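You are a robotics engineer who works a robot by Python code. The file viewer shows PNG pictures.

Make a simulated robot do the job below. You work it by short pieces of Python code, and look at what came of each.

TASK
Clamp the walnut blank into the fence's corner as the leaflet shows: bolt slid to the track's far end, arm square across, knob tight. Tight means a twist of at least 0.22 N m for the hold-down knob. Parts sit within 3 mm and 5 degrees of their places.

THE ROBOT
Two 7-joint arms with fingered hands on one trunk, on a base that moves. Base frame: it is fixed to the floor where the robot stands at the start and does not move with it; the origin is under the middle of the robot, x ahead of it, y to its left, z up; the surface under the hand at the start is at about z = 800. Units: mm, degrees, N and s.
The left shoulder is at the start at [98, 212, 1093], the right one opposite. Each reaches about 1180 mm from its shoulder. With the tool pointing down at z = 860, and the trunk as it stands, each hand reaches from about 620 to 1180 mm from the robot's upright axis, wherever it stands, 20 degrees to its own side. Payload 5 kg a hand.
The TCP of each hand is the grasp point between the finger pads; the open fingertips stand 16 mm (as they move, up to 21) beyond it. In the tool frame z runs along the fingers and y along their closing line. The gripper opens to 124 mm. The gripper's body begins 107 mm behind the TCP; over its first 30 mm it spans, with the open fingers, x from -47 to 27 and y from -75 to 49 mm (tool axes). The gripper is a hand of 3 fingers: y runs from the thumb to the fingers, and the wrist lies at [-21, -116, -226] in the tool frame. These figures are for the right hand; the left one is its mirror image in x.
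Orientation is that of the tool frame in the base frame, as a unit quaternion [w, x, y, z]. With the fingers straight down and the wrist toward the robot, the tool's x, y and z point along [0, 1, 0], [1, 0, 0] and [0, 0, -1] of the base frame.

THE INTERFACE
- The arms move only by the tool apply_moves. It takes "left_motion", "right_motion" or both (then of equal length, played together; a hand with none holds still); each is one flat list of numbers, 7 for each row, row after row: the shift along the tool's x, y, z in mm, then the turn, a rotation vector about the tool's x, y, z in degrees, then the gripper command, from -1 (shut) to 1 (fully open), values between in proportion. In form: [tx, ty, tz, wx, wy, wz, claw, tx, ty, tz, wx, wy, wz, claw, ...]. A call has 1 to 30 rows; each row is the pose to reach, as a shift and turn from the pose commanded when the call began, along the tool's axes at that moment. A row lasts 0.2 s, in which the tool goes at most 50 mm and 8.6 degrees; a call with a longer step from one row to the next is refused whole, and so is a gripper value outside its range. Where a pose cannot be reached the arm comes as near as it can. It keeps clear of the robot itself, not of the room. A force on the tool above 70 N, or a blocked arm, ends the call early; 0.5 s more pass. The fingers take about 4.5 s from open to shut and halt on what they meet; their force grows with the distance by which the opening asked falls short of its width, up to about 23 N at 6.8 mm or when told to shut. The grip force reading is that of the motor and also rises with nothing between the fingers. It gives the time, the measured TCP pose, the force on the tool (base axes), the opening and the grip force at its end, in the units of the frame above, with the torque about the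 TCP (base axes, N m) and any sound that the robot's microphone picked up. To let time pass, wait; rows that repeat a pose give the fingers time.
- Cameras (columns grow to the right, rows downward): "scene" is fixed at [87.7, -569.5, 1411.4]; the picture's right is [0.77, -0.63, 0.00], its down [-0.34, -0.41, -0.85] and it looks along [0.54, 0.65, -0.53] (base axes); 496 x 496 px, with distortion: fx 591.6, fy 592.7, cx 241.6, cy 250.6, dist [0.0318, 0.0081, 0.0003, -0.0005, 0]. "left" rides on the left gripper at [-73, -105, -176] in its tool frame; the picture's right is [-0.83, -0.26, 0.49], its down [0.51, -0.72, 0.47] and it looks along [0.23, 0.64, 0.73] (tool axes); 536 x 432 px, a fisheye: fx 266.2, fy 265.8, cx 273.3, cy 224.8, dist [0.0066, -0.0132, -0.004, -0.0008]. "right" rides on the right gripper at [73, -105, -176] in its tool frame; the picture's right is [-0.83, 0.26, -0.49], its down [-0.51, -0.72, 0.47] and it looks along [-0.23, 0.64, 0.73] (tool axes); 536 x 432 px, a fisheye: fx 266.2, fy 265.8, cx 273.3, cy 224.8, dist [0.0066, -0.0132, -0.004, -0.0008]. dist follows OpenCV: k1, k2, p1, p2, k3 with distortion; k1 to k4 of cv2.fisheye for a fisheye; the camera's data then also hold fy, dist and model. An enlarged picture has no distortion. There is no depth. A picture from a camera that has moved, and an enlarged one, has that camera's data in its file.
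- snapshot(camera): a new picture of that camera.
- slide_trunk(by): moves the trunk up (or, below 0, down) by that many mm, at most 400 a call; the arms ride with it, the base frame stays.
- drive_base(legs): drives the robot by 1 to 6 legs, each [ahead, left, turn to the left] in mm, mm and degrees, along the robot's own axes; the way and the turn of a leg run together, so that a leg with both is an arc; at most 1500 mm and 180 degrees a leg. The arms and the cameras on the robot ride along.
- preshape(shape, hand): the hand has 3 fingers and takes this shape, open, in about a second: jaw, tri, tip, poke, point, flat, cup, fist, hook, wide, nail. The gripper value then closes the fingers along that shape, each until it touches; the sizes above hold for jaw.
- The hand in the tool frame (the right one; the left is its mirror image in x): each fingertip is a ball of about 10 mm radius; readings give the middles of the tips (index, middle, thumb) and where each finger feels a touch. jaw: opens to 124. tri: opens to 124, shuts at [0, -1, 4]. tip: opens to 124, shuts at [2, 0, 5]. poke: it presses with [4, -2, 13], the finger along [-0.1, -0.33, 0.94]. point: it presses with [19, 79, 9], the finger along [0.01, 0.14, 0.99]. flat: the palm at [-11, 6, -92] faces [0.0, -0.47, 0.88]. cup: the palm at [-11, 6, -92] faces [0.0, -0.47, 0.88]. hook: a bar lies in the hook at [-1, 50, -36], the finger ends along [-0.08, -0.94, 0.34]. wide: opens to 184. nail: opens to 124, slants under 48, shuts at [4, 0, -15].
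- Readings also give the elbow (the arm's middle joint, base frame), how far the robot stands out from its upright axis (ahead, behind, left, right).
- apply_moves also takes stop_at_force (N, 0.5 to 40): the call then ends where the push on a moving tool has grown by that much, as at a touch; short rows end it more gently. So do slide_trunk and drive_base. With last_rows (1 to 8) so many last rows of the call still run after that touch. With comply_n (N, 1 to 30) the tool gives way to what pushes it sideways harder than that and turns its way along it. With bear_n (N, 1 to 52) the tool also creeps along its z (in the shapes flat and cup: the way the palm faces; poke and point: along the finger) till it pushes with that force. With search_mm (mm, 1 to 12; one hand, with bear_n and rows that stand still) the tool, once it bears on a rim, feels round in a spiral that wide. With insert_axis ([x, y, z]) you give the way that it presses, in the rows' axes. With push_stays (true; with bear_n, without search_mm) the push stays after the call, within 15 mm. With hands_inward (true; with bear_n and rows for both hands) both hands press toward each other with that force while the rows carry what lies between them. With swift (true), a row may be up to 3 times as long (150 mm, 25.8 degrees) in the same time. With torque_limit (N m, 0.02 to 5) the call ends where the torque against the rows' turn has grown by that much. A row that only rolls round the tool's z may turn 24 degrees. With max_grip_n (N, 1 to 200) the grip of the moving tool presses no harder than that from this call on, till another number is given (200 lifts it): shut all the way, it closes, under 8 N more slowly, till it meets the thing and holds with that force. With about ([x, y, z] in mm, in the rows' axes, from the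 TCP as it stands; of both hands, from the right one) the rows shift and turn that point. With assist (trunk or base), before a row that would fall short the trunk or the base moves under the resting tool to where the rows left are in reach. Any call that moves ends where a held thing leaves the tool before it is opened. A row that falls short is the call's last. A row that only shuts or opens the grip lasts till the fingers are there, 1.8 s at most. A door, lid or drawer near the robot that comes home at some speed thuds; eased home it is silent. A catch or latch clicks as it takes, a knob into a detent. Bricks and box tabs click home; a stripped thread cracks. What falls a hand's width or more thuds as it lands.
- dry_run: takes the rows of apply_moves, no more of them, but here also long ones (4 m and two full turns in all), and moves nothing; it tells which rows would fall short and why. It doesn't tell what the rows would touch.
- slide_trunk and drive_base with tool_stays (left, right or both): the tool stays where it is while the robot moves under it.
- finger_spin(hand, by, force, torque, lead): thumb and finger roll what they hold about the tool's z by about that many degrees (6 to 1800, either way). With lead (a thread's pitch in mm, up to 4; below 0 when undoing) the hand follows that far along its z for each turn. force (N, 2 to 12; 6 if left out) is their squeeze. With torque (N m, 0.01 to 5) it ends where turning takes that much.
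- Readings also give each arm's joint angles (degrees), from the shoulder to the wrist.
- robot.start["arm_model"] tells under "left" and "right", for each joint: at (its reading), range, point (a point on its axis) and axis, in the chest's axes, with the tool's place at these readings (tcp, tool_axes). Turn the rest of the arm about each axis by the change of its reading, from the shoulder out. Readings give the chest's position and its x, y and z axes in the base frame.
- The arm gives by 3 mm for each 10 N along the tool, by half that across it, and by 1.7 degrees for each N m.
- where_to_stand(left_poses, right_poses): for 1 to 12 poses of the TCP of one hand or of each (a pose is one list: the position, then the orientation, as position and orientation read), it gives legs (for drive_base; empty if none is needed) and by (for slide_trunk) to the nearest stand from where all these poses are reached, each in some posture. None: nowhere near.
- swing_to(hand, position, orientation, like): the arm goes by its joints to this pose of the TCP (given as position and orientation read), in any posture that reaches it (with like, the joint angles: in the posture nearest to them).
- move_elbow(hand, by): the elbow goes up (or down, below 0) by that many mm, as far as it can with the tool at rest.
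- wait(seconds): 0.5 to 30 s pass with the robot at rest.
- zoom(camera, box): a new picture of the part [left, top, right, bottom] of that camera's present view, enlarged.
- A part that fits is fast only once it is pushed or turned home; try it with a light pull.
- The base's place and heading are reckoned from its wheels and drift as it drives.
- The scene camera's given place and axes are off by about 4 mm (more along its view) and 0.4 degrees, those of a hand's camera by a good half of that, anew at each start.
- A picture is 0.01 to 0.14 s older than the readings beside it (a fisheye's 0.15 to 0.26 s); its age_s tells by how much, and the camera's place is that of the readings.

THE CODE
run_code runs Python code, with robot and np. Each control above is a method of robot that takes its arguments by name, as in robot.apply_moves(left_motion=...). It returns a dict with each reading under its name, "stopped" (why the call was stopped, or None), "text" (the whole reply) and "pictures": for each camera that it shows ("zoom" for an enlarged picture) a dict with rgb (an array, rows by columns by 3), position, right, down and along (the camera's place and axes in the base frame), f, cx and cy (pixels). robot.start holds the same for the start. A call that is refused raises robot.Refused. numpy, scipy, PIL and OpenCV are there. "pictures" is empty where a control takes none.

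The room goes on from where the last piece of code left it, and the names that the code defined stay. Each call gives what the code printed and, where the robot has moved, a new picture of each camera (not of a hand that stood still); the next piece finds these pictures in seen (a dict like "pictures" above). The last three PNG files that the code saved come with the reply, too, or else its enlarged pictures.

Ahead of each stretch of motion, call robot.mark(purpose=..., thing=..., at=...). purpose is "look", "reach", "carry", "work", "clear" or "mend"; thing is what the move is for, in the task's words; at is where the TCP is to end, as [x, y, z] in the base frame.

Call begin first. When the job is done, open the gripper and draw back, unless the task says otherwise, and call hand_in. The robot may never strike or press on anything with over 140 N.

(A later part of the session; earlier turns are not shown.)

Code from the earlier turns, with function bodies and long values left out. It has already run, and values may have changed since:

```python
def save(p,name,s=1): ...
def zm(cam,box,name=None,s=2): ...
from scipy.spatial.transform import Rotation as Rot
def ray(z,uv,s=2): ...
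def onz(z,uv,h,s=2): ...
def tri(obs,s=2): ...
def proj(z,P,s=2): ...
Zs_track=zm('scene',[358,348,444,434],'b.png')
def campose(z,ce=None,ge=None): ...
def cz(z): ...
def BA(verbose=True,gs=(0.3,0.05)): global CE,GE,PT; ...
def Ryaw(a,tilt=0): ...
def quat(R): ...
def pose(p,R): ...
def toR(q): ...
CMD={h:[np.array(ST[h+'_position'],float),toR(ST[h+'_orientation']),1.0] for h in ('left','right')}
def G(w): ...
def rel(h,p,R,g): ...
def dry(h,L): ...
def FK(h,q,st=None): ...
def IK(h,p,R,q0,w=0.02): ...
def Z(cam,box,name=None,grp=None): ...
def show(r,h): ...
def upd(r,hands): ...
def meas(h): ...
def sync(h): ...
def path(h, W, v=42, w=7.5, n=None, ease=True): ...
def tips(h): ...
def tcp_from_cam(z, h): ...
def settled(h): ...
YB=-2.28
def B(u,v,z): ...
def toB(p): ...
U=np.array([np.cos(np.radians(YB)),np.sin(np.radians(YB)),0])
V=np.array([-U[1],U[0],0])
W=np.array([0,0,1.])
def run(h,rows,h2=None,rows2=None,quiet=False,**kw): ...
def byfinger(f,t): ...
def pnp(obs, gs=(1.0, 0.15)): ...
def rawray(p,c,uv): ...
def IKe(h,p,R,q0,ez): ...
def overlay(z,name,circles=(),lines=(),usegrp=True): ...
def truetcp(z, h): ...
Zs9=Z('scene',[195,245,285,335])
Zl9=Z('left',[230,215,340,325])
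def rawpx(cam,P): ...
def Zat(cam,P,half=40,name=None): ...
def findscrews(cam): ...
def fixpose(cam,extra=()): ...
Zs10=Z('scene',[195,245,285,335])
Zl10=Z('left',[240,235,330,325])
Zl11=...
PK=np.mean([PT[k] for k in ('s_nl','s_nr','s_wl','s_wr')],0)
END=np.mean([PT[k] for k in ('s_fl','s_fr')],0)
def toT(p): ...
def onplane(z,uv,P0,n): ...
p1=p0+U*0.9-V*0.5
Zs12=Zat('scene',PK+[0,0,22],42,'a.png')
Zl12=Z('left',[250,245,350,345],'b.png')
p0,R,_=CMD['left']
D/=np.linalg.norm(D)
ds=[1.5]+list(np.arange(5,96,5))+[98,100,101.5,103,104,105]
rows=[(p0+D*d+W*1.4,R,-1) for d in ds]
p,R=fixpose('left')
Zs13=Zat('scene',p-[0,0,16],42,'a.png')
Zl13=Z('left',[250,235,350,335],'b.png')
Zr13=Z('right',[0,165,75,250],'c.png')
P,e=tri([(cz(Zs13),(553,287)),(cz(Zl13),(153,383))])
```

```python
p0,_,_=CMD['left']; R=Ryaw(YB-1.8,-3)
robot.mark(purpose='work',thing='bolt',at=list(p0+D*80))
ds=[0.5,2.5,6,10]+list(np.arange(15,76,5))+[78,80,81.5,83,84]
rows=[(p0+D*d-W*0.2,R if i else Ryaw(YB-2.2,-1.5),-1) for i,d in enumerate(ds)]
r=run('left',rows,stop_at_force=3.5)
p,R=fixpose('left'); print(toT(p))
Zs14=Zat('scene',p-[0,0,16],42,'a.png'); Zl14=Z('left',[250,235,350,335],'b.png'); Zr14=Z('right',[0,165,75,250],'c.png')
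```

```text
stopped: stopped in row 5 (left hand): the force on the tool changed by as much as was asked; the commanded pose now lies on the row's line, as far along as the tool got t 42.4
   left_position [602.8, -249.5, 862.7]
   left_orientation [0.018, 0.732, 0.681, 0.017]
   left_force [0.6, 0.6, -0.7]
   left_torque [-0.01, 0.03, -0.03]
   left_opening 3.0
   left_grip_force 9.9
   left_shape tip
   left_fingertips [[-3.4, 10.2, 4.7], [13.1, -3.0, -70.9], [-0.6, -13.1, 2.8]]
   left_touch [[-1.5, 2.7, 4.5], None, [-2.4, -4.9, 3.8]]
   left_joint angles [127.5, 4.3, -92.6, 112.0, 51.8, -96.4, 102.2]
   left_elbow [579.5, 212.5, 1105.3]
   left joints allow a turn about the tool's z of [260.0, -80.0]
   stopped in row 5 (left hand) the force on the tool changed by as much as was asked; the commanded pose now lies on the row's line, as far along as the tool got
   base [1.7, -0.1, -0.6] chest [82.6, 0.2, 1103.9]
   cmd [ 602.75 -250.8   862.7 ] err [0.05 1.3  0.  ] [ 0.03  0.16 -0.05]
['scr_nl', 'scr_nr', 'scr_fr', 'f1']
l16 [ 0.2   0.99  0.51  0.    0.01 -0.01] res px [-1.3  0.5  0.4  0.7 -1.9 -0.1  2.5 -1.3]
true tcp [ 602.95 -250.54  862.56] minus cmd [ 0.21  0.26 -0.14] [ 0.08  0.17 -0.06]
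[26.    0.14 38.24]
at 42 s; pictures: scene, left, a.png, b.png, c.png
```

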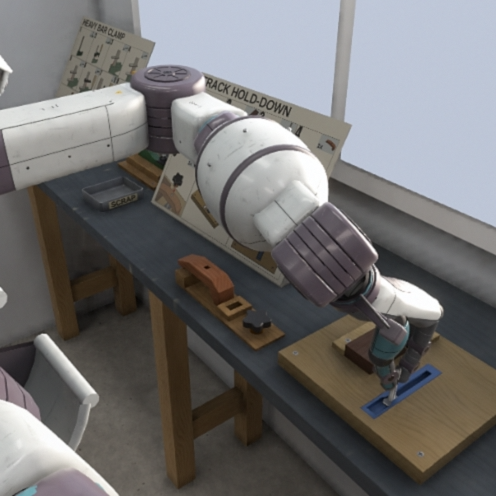

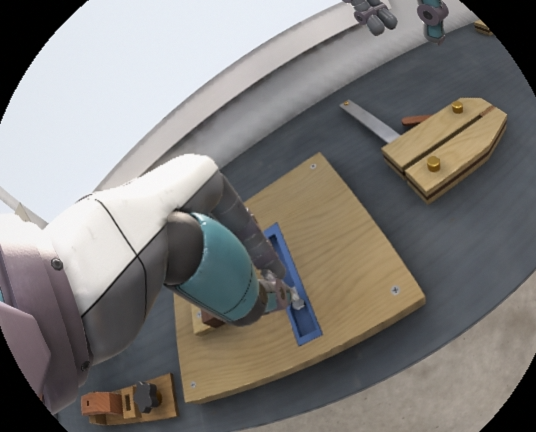

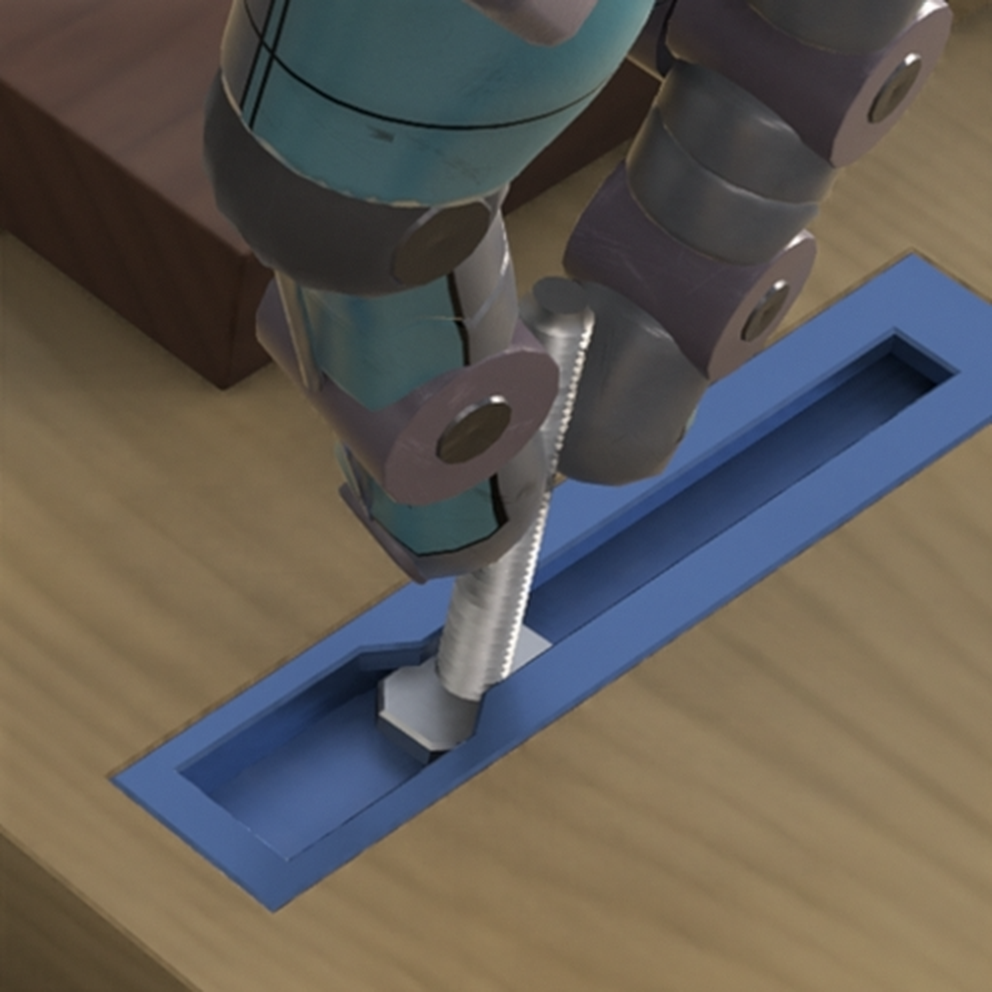

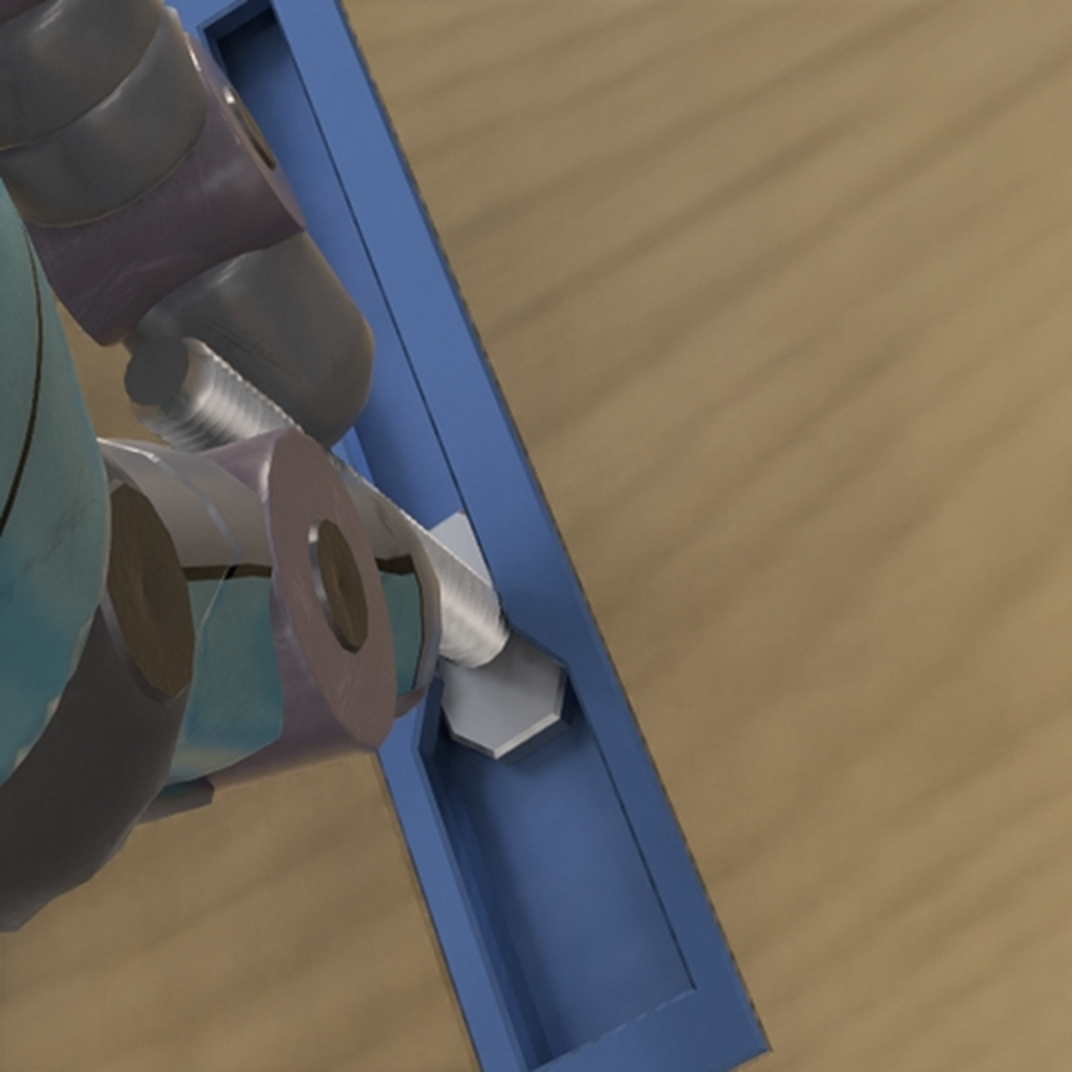

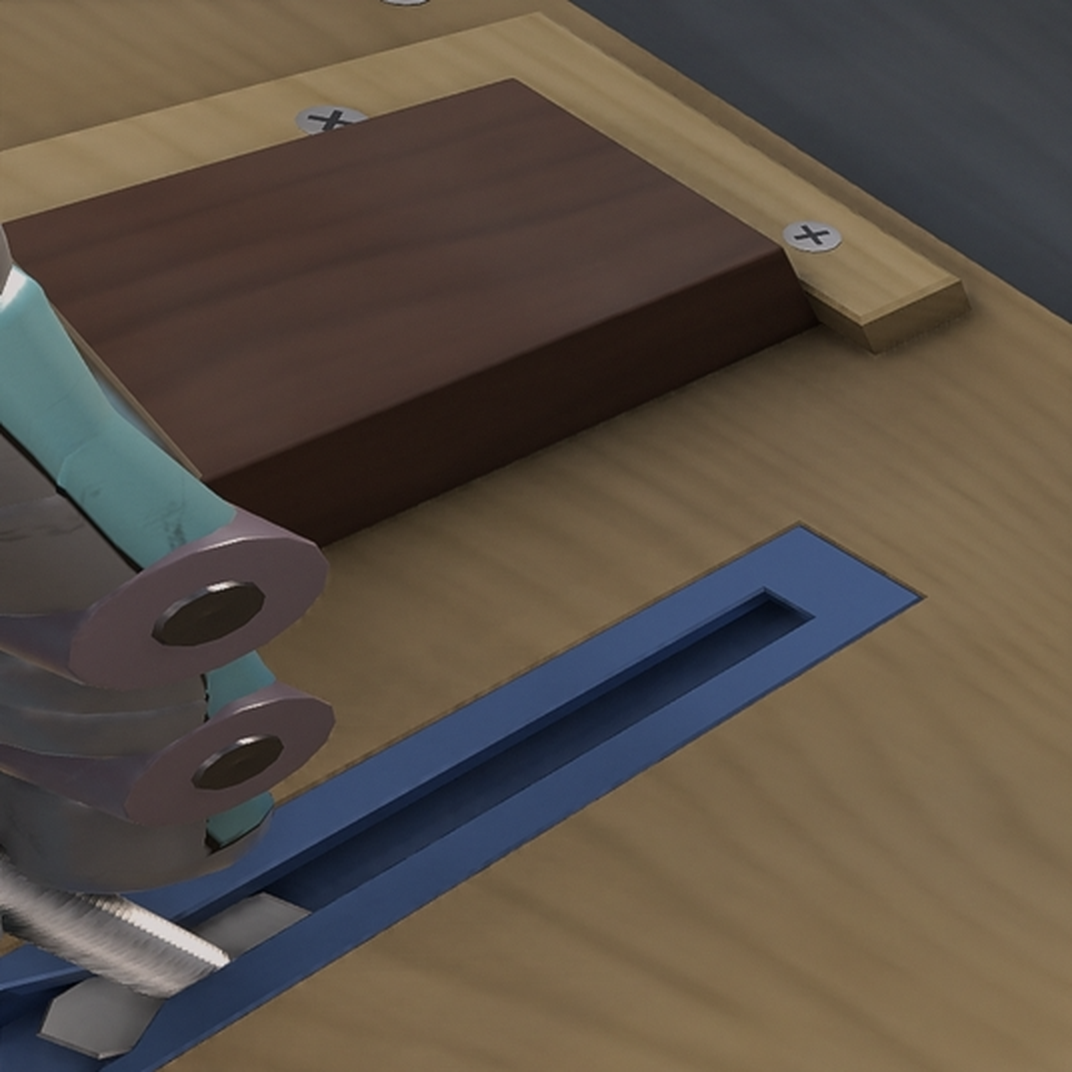

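```python
pnp([(Zl14,(773,1050),PT['t_nr']),(Zl14,(696,988),PT['s_nr']),(Zl14,(570,666),PT['s_wr']),(Zl14,(415,750),PT['s_wl']),(Zl14,(202,27),PT['s_fl'])]+[(z,uv,PT[k]) for k,z,uv in findscrews('left') if k!='f1'],gs=(0.9,0.15))
pnp([(Zr14,(811,236),PT['f3']),(Zr14,(332,122),PT['f2']),(Zr14,(799,522),PT['t_fl']),(Zr14,(924,597),PT['t_fr']),(Zr14,(766,589),PT['s_fl']),(Zr14,(814,616),PT['s_fr'])]+[(z,uv,PT[k]) for k,z,uv in findscrews('right')],gs=(0.9,0.15))
for nm,a,b,c in [('near_r',(430,752),(560,710),(99,1057)),('near_l',(382,712),(494,750),(39,1034)),('l_near',(384,680),None,(52,1003)),('far_r',(552,645),(461,511),None),('top',(560,293),(156,372),None)]:
    P,e=tri([(cz(z),q) for z,q in ((Zs14,a),(Zl14,b),(Zr14,c)) if q]); print(nm,toT(P),e)
print('far_l',[toT(onz(cz(Zr14),(265,892),PK[2]+h)) for h in (-4,-5,-6)])
print('far_r',[toT(onz(cz(Zl14),(461,511),PK[2]+h)) for h in (-4,-5,-6)])
a=Zat('left',PK+U*18-W*4,20,'a.png'); b=Zat('scene',PK+U*18-W*4,18,'b.png'); c=Z('right',[0,248,36,284],'c.png')
```

```text
l16 [ 0.43  0.97  0.5  -0.   -0.04 -0.  ] res px [-1.1 -0.1  0.6 -0.1 -0.7 -2.4  1.6  0.   1.2  1.4 -0.2 -0.1  0.4  1.1 -1.4 -0.2]
r16 [-0.57  0.4  -0.03  0.04  0.08  0.01] res px [ 1.3 -0.4  0.7 -1.6  1.9  2.7  1.   1.6 -1.8  1.1 -0.5  2.7 -0.6 -0.7 -0.2  0.9 -1.2 -1.9  0.6 -0.7]
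near_r [12.97 -4.68 -3.82] [0.48 0.58 0.25]
near_l [12.54  2.17 -3.24] [0.26 0.41 0.18]
l_near [15.7   4.84 -2.84] [0.17 0.17]
far_r [36.19 -2.53 -3.88] [0.28 0.28]
top [26.19 -1.54 54.63] [0.07 0.07]
far_l [array([36.17,  4.12, -4.  ]), array([36.19,  4.74, -5.  ]), array([36.2 ,  5.37, -6.  ])]
far_r [array([36.47, -2.69, -4.  ]), array([37.06, -2.38, -5.  ]), array([37.65, -2.06, -6.  ])]
at 42 s; pictures: a.png, b.png, c.png
```

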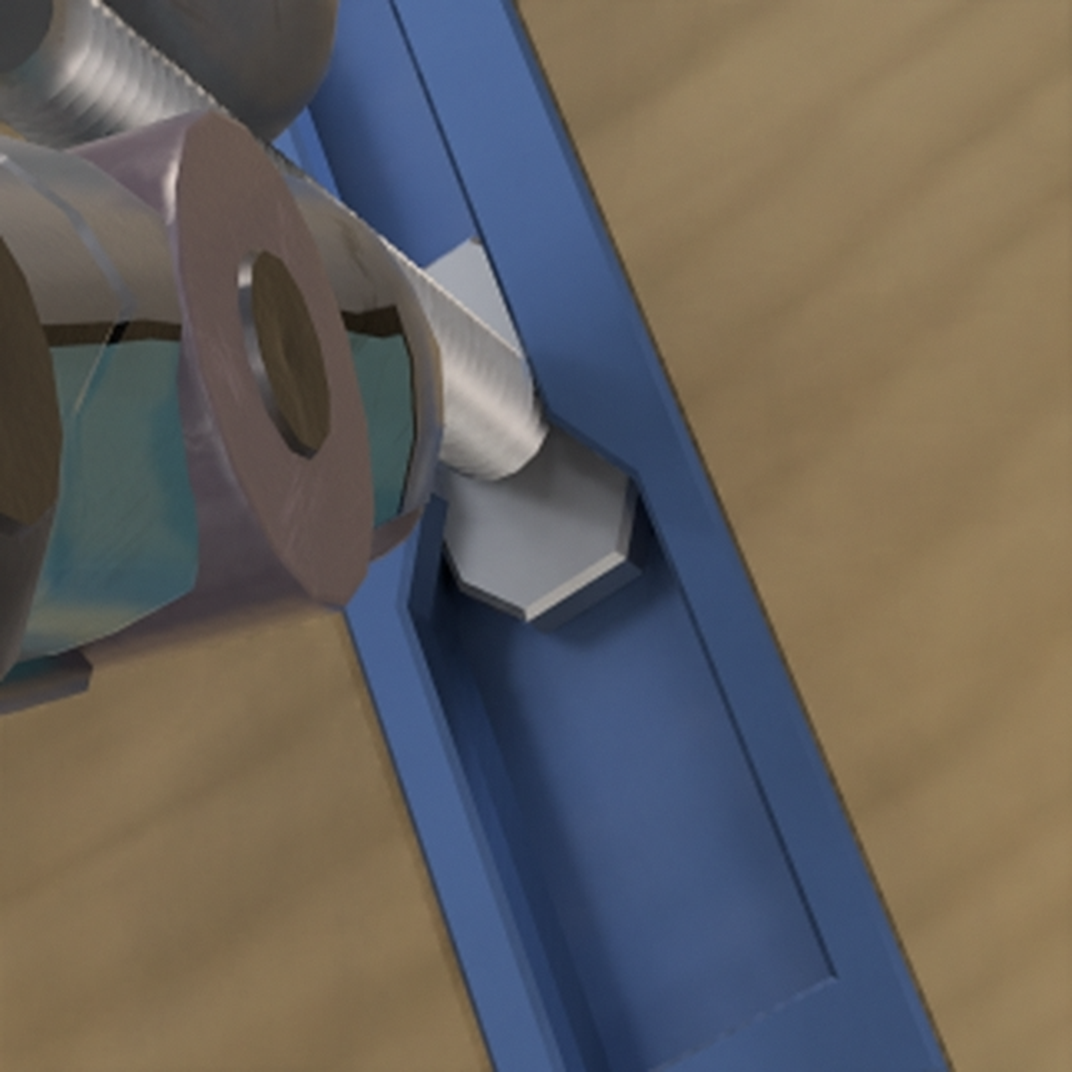

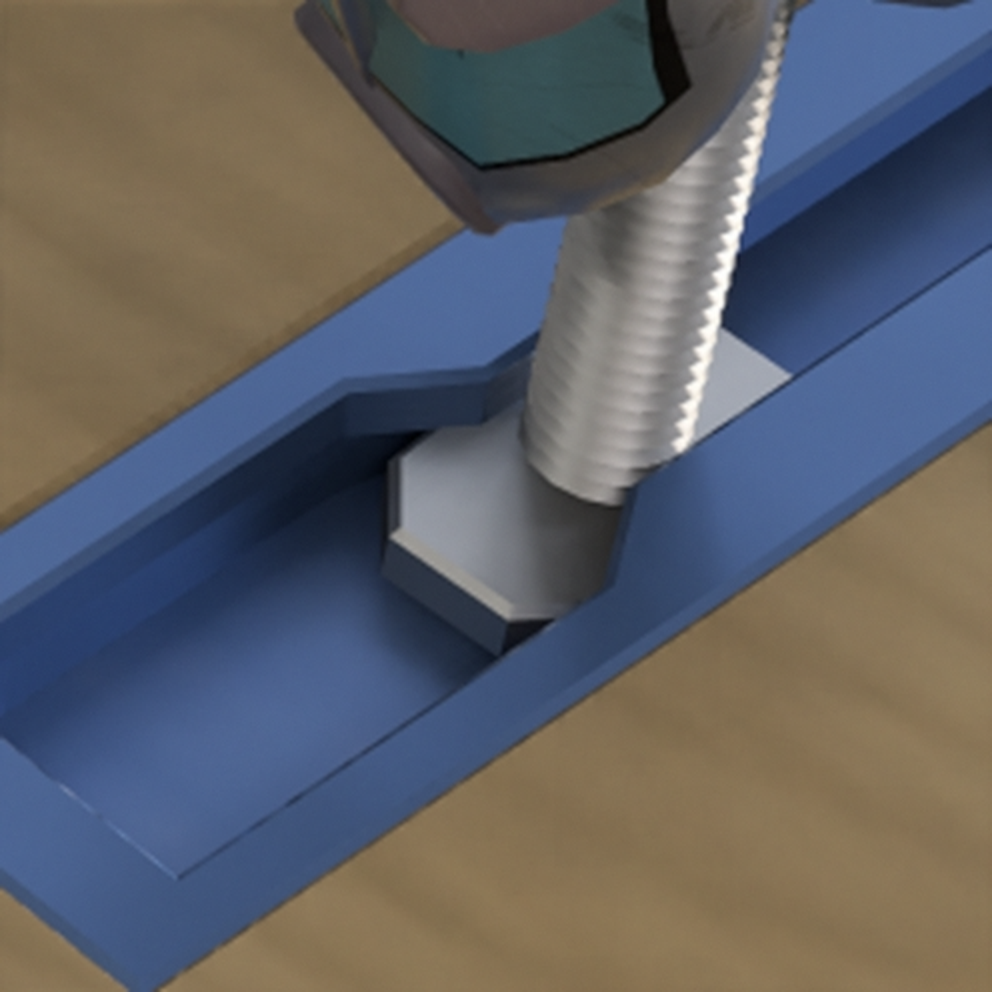

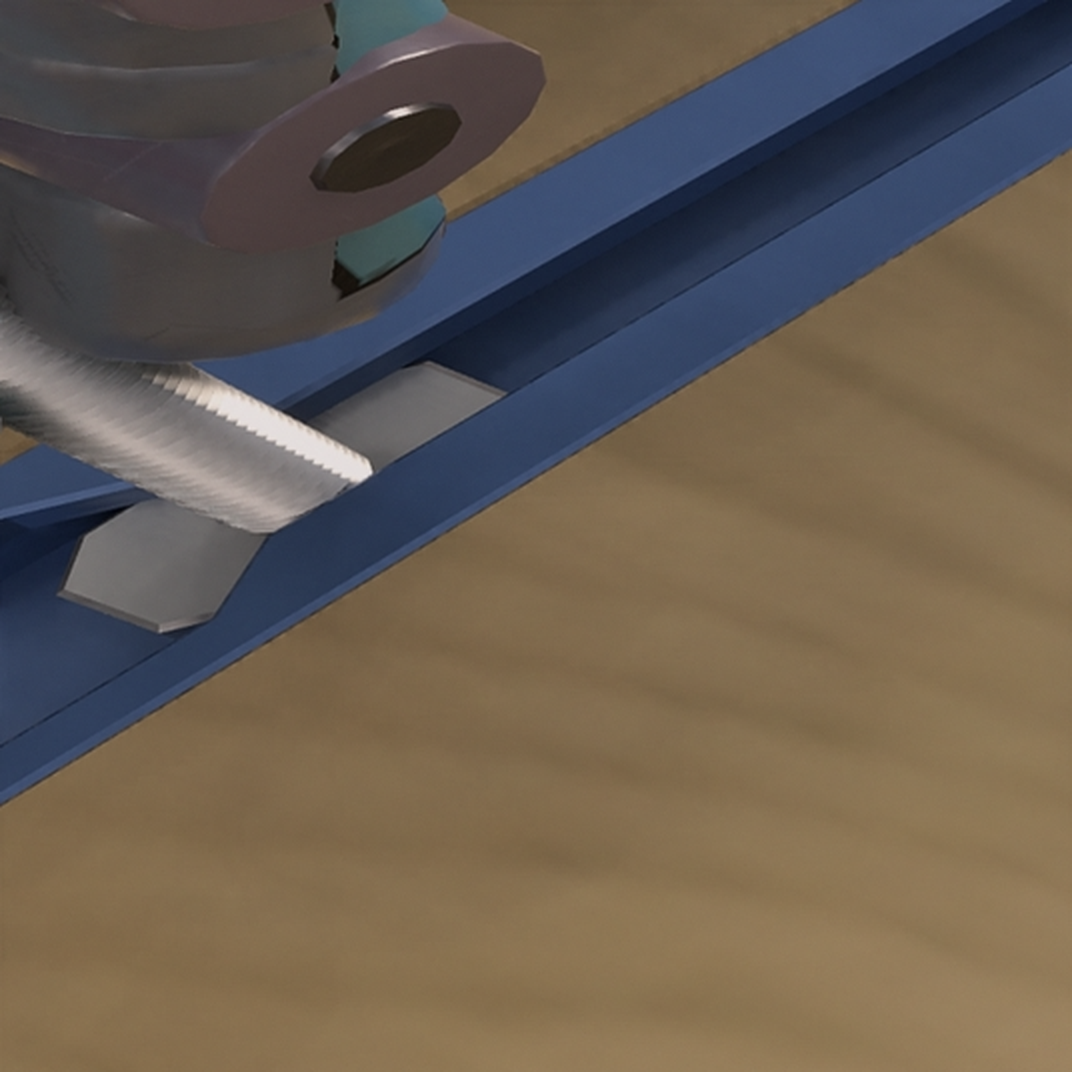

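```python
p0,_,_=CMD['left']; R=Rot.from_rotvec(V*-5.8,degrees=True)*Ryaw(YB-5.8)
print(R.apply([0,0,47]), CMD['left'][1].apply([0,0,47]))
robot.mark(purpose='work',thing='bolt',at=list(p0+D*74))
ds=[-1,0,2,5.5,10]+list(np.arange(15,71,5))+[73,75,76.5,78,79]
rows=[(p0+D*d-W*0.9+V*0.3,R,-1) for i,d in enumerate(ds)]
r=run('left',rows,stop_at_force=3.5)
p,R=fixpose('left'); print(toT(p))
Zs15=Zat('scene',p-[0,0,16],42,'a.png'); Zl15=Z('left',[250,235,350,335],'b.png'); Zr15=Z('right',[0,165,75,250],'c.png')
```

```text
[  4.75  -0.19 -46.76] [  2.45  -0.18 -46.94]
stopped: stopped in row 4 (left hand): the force on the tool changed by as much as was asked; the commanded pose now lies on the row's line, as far along as the tool got t 43.7
   left_position [603.8, -249.8, 861.9]
   left_orientation [0.037, 0.755, 0.653, 0.039]
   left_force [0.4, 0.3, 2.1]
   left_torque [0.02, -0.02, 0.05]
   left_opening 3.3
   left_grip_force 10.4
   left_shape tip
   left_fingertips [[-3.4, 10.2, 4.7], [13.1, -3.0, -70.9], [-0.3, -13.1, 3.1]]
   left_touch [[-2.2, 3.3, 3.9], None, [-2.9, -3.7, 4.2]]
   left_joint angles [127.9, 5.0, -93.9, 113.9, 48.2, -94.5, 100.3]
   left_elbow [579.7, 219.4, 1106.0]
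   left joints allow a turn about the tool's z of [250.0, -80.0]
   stopped in row 4 (left hand) the force on the tool changed by as much as was asked; the commanded pose now lies on the row's line, as far along as the tool got
   base [1.6, -0.1, -0.6] chest [82.5, 0.3, 1104.0]
   cmd [ 603.77 -250.54  861.8 ] err [0.03 0.74 0.1 ] [-0.03 -0.36 -0.21]
['scr_nl', 'scr_nr', 'scr_fr', 'f1']
l17 [ 1.26  0.44 -0.13 -0.03  0.05 -0.05] res px [-1.5  0.4  0.6  0.5 -2.   0.   2.5 -1.1]
true tcp [ 603.93 -250.35  862.11] minus cmd [0.16 0.19 0.31] [-0.02 -0.28 -0.05]
[26.97  0.37 37.79]
at 44 s; pictures: scene, left, a.png, b.png, c.png
```

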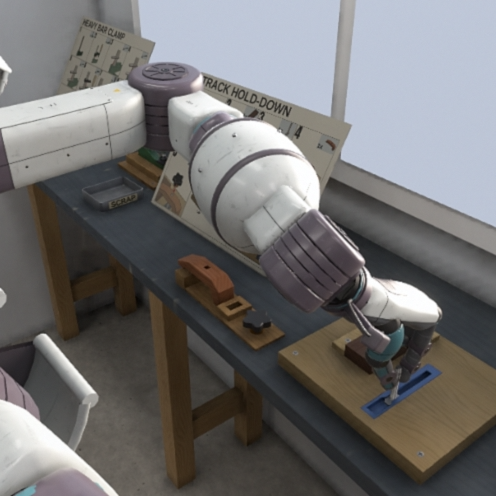

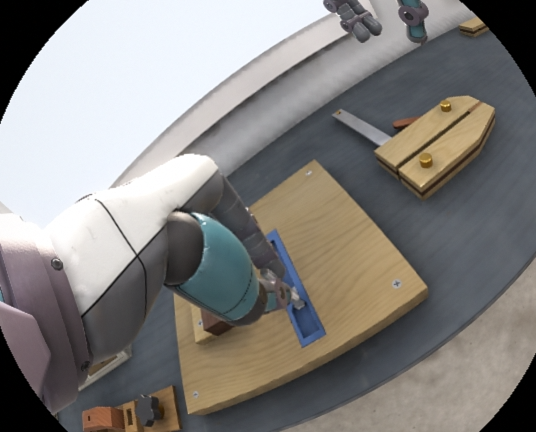

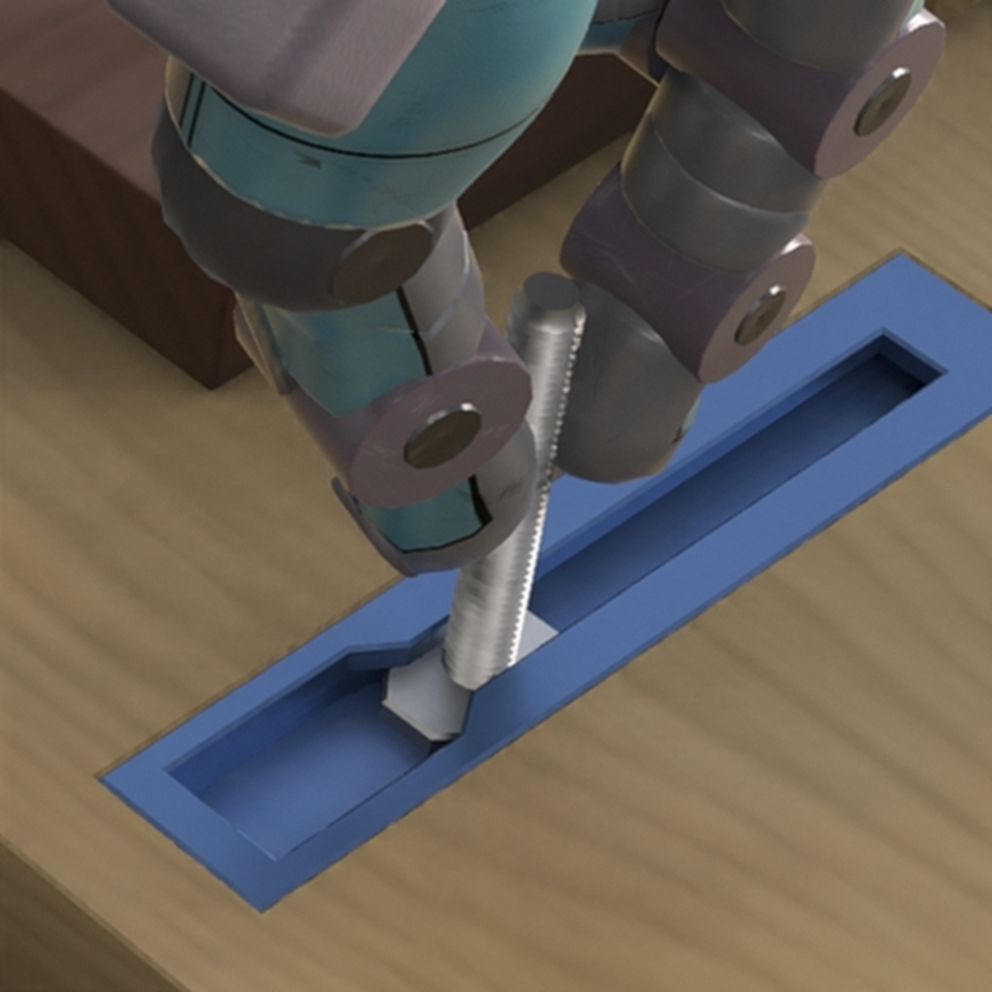

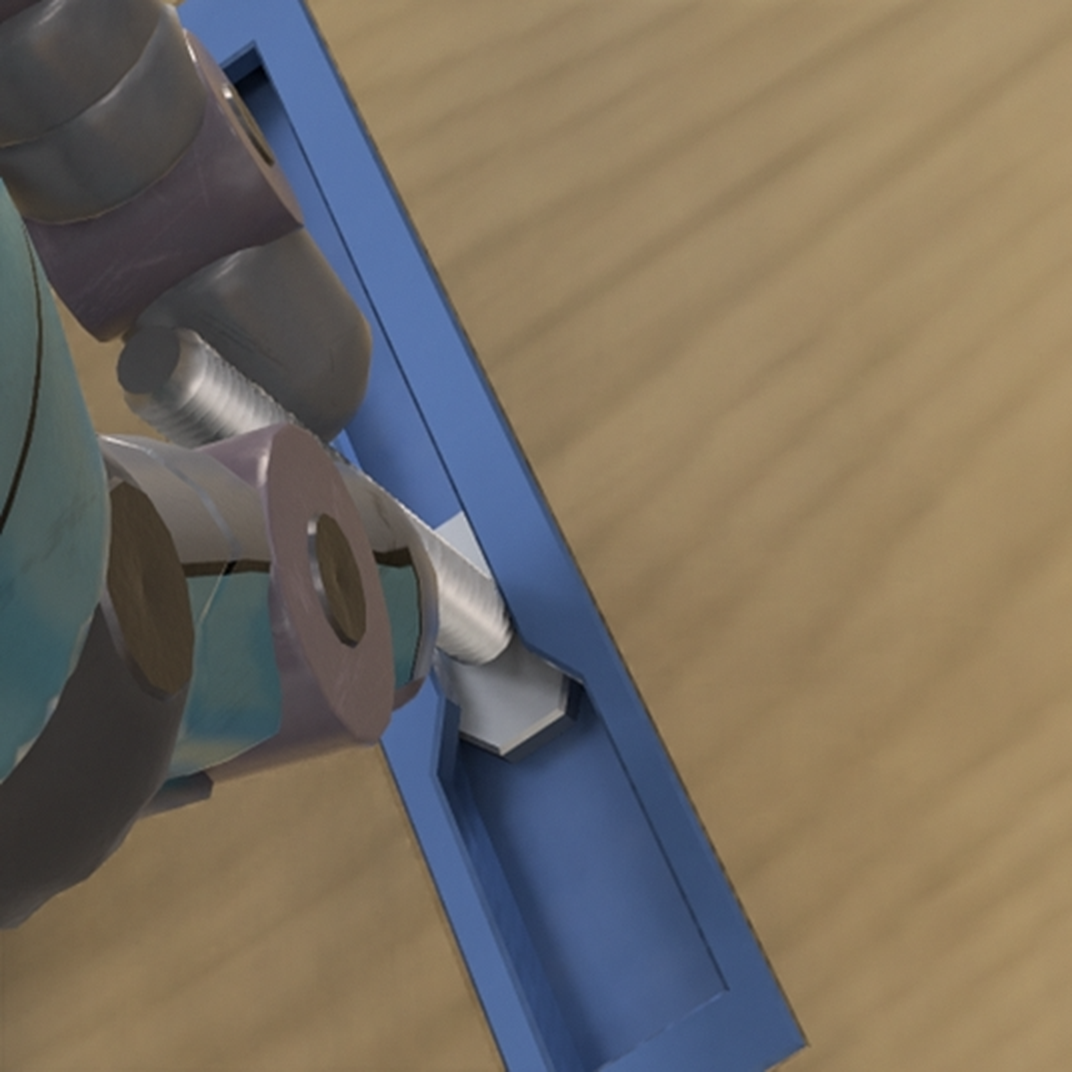

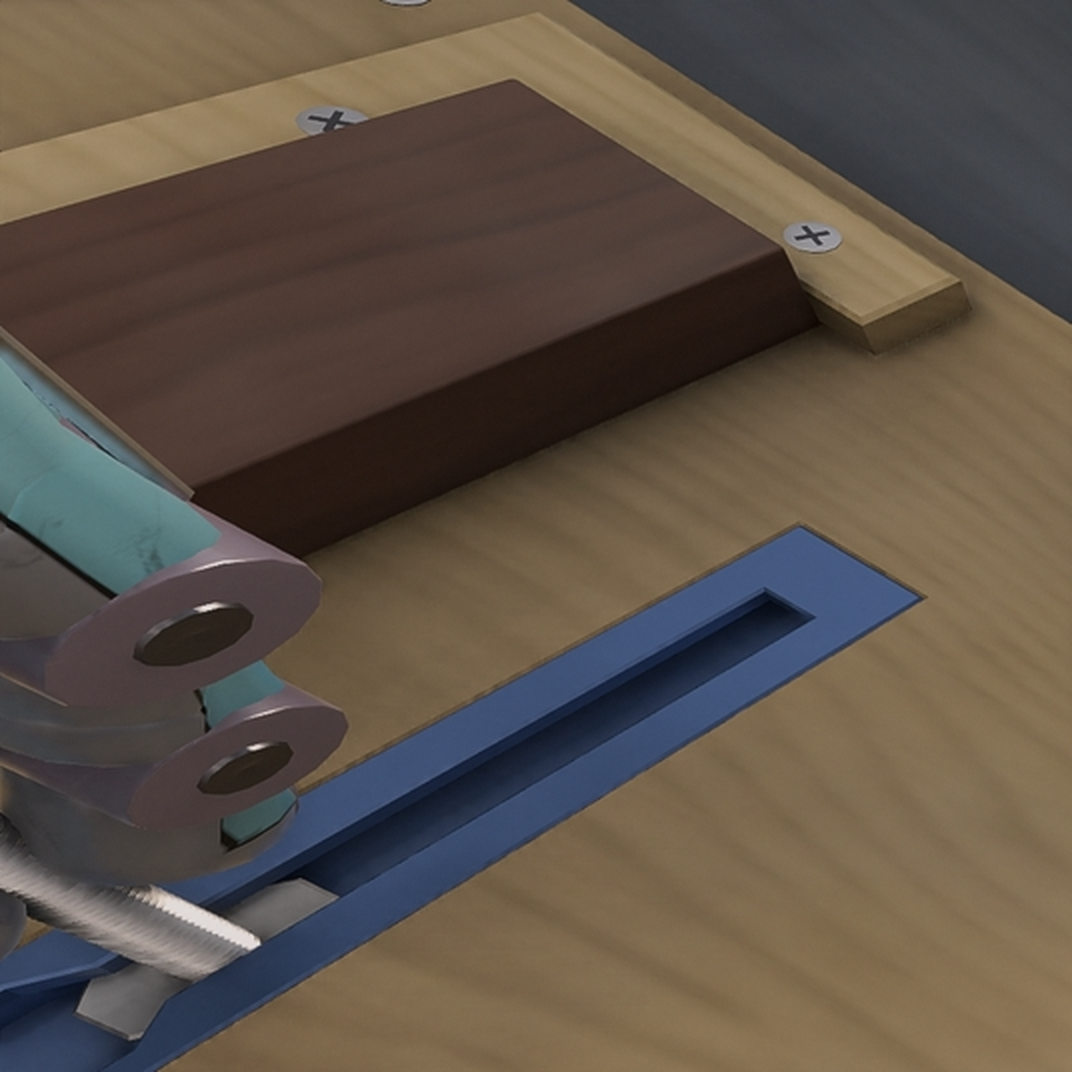

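```python
for z,zl,uv in ((Zs9,Zl9,(427,145)),(Zs10,Zl10,(399,211))):
    p,R=truetcp(zl,'left')
    for x in (-1,1,3):
        P=onplane(z,uv,p+R.apply([x,0,0]),R.apply([1,0,0])); print('middle knuckle',R.inv().apply(P-p))
for z,zl,uv in ((Zs9,Zl9,(273,548)),(Zs10,Zl10,(333,611))):
    p,R=truetcp(zl,'left')
    for x in (-8,-5):
        P=onplane(z,uv,p+R.apply([x,0,0]),R.apply([1,0,0])); print('thumb nail',R.inv().apply(P-p))
print('top',toT(onz(cz(Zs15),(551,293),878.7)),toT(onz(cz(Zl15),(150,360),878.7)))
pnp([(Zr15,(811,236),PT['f3']),(Zr15,(332,122),PT['f2']),(Zr15,(799,522),PT['t_fl']),(Zr15,(924,597),PT['t_fr']),(Zr15,(766,589),PT['s_fl']),(Zr15,(814,616),PT['s_fr'])]+[(z,uv,PT[k]) for k,z,uv in findscrews('right')],gs=(0.9,0.15))
for nm,a,b,c in [('near_r',(432,738),(560,708),(132,1037)),('near_l',(386,702),(500,749),(79,1015))]:
    P,e=tri([(cz(z),q) for z,q in ((Zs15,a),(Zl15,b),(Zr15,c)) if q]); print(nm,toT(P),e)
```

```text
middle knuckle [ -1.     1.15 -41.7 ]
middle knuckle [  1.     2.62 -40.11]
middle knuckle [  3.     4.08 -38.52]
middle knuckle [ -1.    -3.42 -47.86]
middle knuckle [  1.    -1.97 -46.24]
middle knuckle [  3.    -0.52 -44.62]
thumb nail [ -8.   -32.    10.26]
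thumb nail [ -5.   -29.93  12.93]
thumb nail [ -8.   -21.12  10.7 ]
thumb nail [ -5.   -19.    13.44]
top [26.61 -1.53 54.38] [27.35 -1.35 54.38]
r17 [-0.64  0.35 -0.02  0.05  0.11  0.01] res px [ 1.5 -0.2  0.8 -1.5  2.1  2.9  1.2  1.8 -1.6  1.3 -0.3  2.9 -0.7 -0.9 -0.5  0.9 -1.4 -2.1  0.3 -1.1]
near_r [16.16 -3.85 -4.57] [0.26 0.37 0.12]
near_l [15.91  2.72 -4.39] [0.13 0.4  0.34]
at 44 s; pictures: t.png
```

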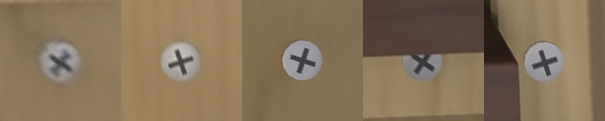

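```python
p0,R0,_=CMD['left']; R=Rot.from_rotvec(V*-7,degrees=True)*Ryaw(YB-2); g=G(16)
robot.mark(purpose='work',thing='bolt',at=list(p0+D*78-W*14.5))
rows=[(p0,R0,g),(p0-W*4.5,R,g),(p0-W*9.3,R,g),(p0-W*13.5+D*2,R,g)]
ds=list(np.arange(6,72,5))+[74.5,77,78.5,80,81.5,83]
rows+=[(p0+D*d-W*14.5,R,g) for d in ds]
r=run('left',rows,stop_at_force=4.5)
p,R=fixpose('left'); print(toT(p))
Zs16=Zat('scene',p-[0,0,4],42,'a.png'); Zl16=Z('left',[240,225,340,325],'b.png'); Zr16=Z('right',[0,165,75,250],'c.png')
```

```text
stopped: None t 49.8
   left_position [686.2, -253.1, 847.7]
   left_orientation [0.043, 0.733, 0.678, 0.04]
   left_force [-3.5, -0.4, 1.7]
   left_torque [0.01, 0.06, 0.0]
   left_opening 16.0
   left_grip_force 0.1
   left_shape tip
   left_fingertips [[-1.8, 18.0, 5.2], [11.7, -4.6, -57.0], [0.4, -22.1, 4.6]]
   left_touch [None, None, [-0.2, -12.7, 6.0]]
   left_joint angles [126.7, 5.1, -94.9, 103.6, 46.1, -89.3, 96.3]
   left_elbow [579.8, 220.8, 1095.3]
   left joints allow a turn about the tool's z of [240.0, -90.0]
   base [1.6, -0.1, -0.6] chest [82.3, 0.2, 1103.2]
   cmd [ 686.7  -253.97  847.3 ] err [-0.5   0.87  0.4 ] [-0.2   0.28 -0.2 ]
['scr_fl', 'scr_nr', 'scr_fr']
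l18 [ 0.53  1.17 -0.14 -0.07  0.14  0.02] res px [ 0.6 -1.   0.7  0.1 -1.4  0.9]
true tcp [ 686.49 -255.25  847.74] minus cmd [-0.21 -1.27  0.44] [-0.3   0.35 -0.19]
[109.66  -1.23  23.42]
at 50 s; pictures: scene, left, a.png, b.png, c.png
```

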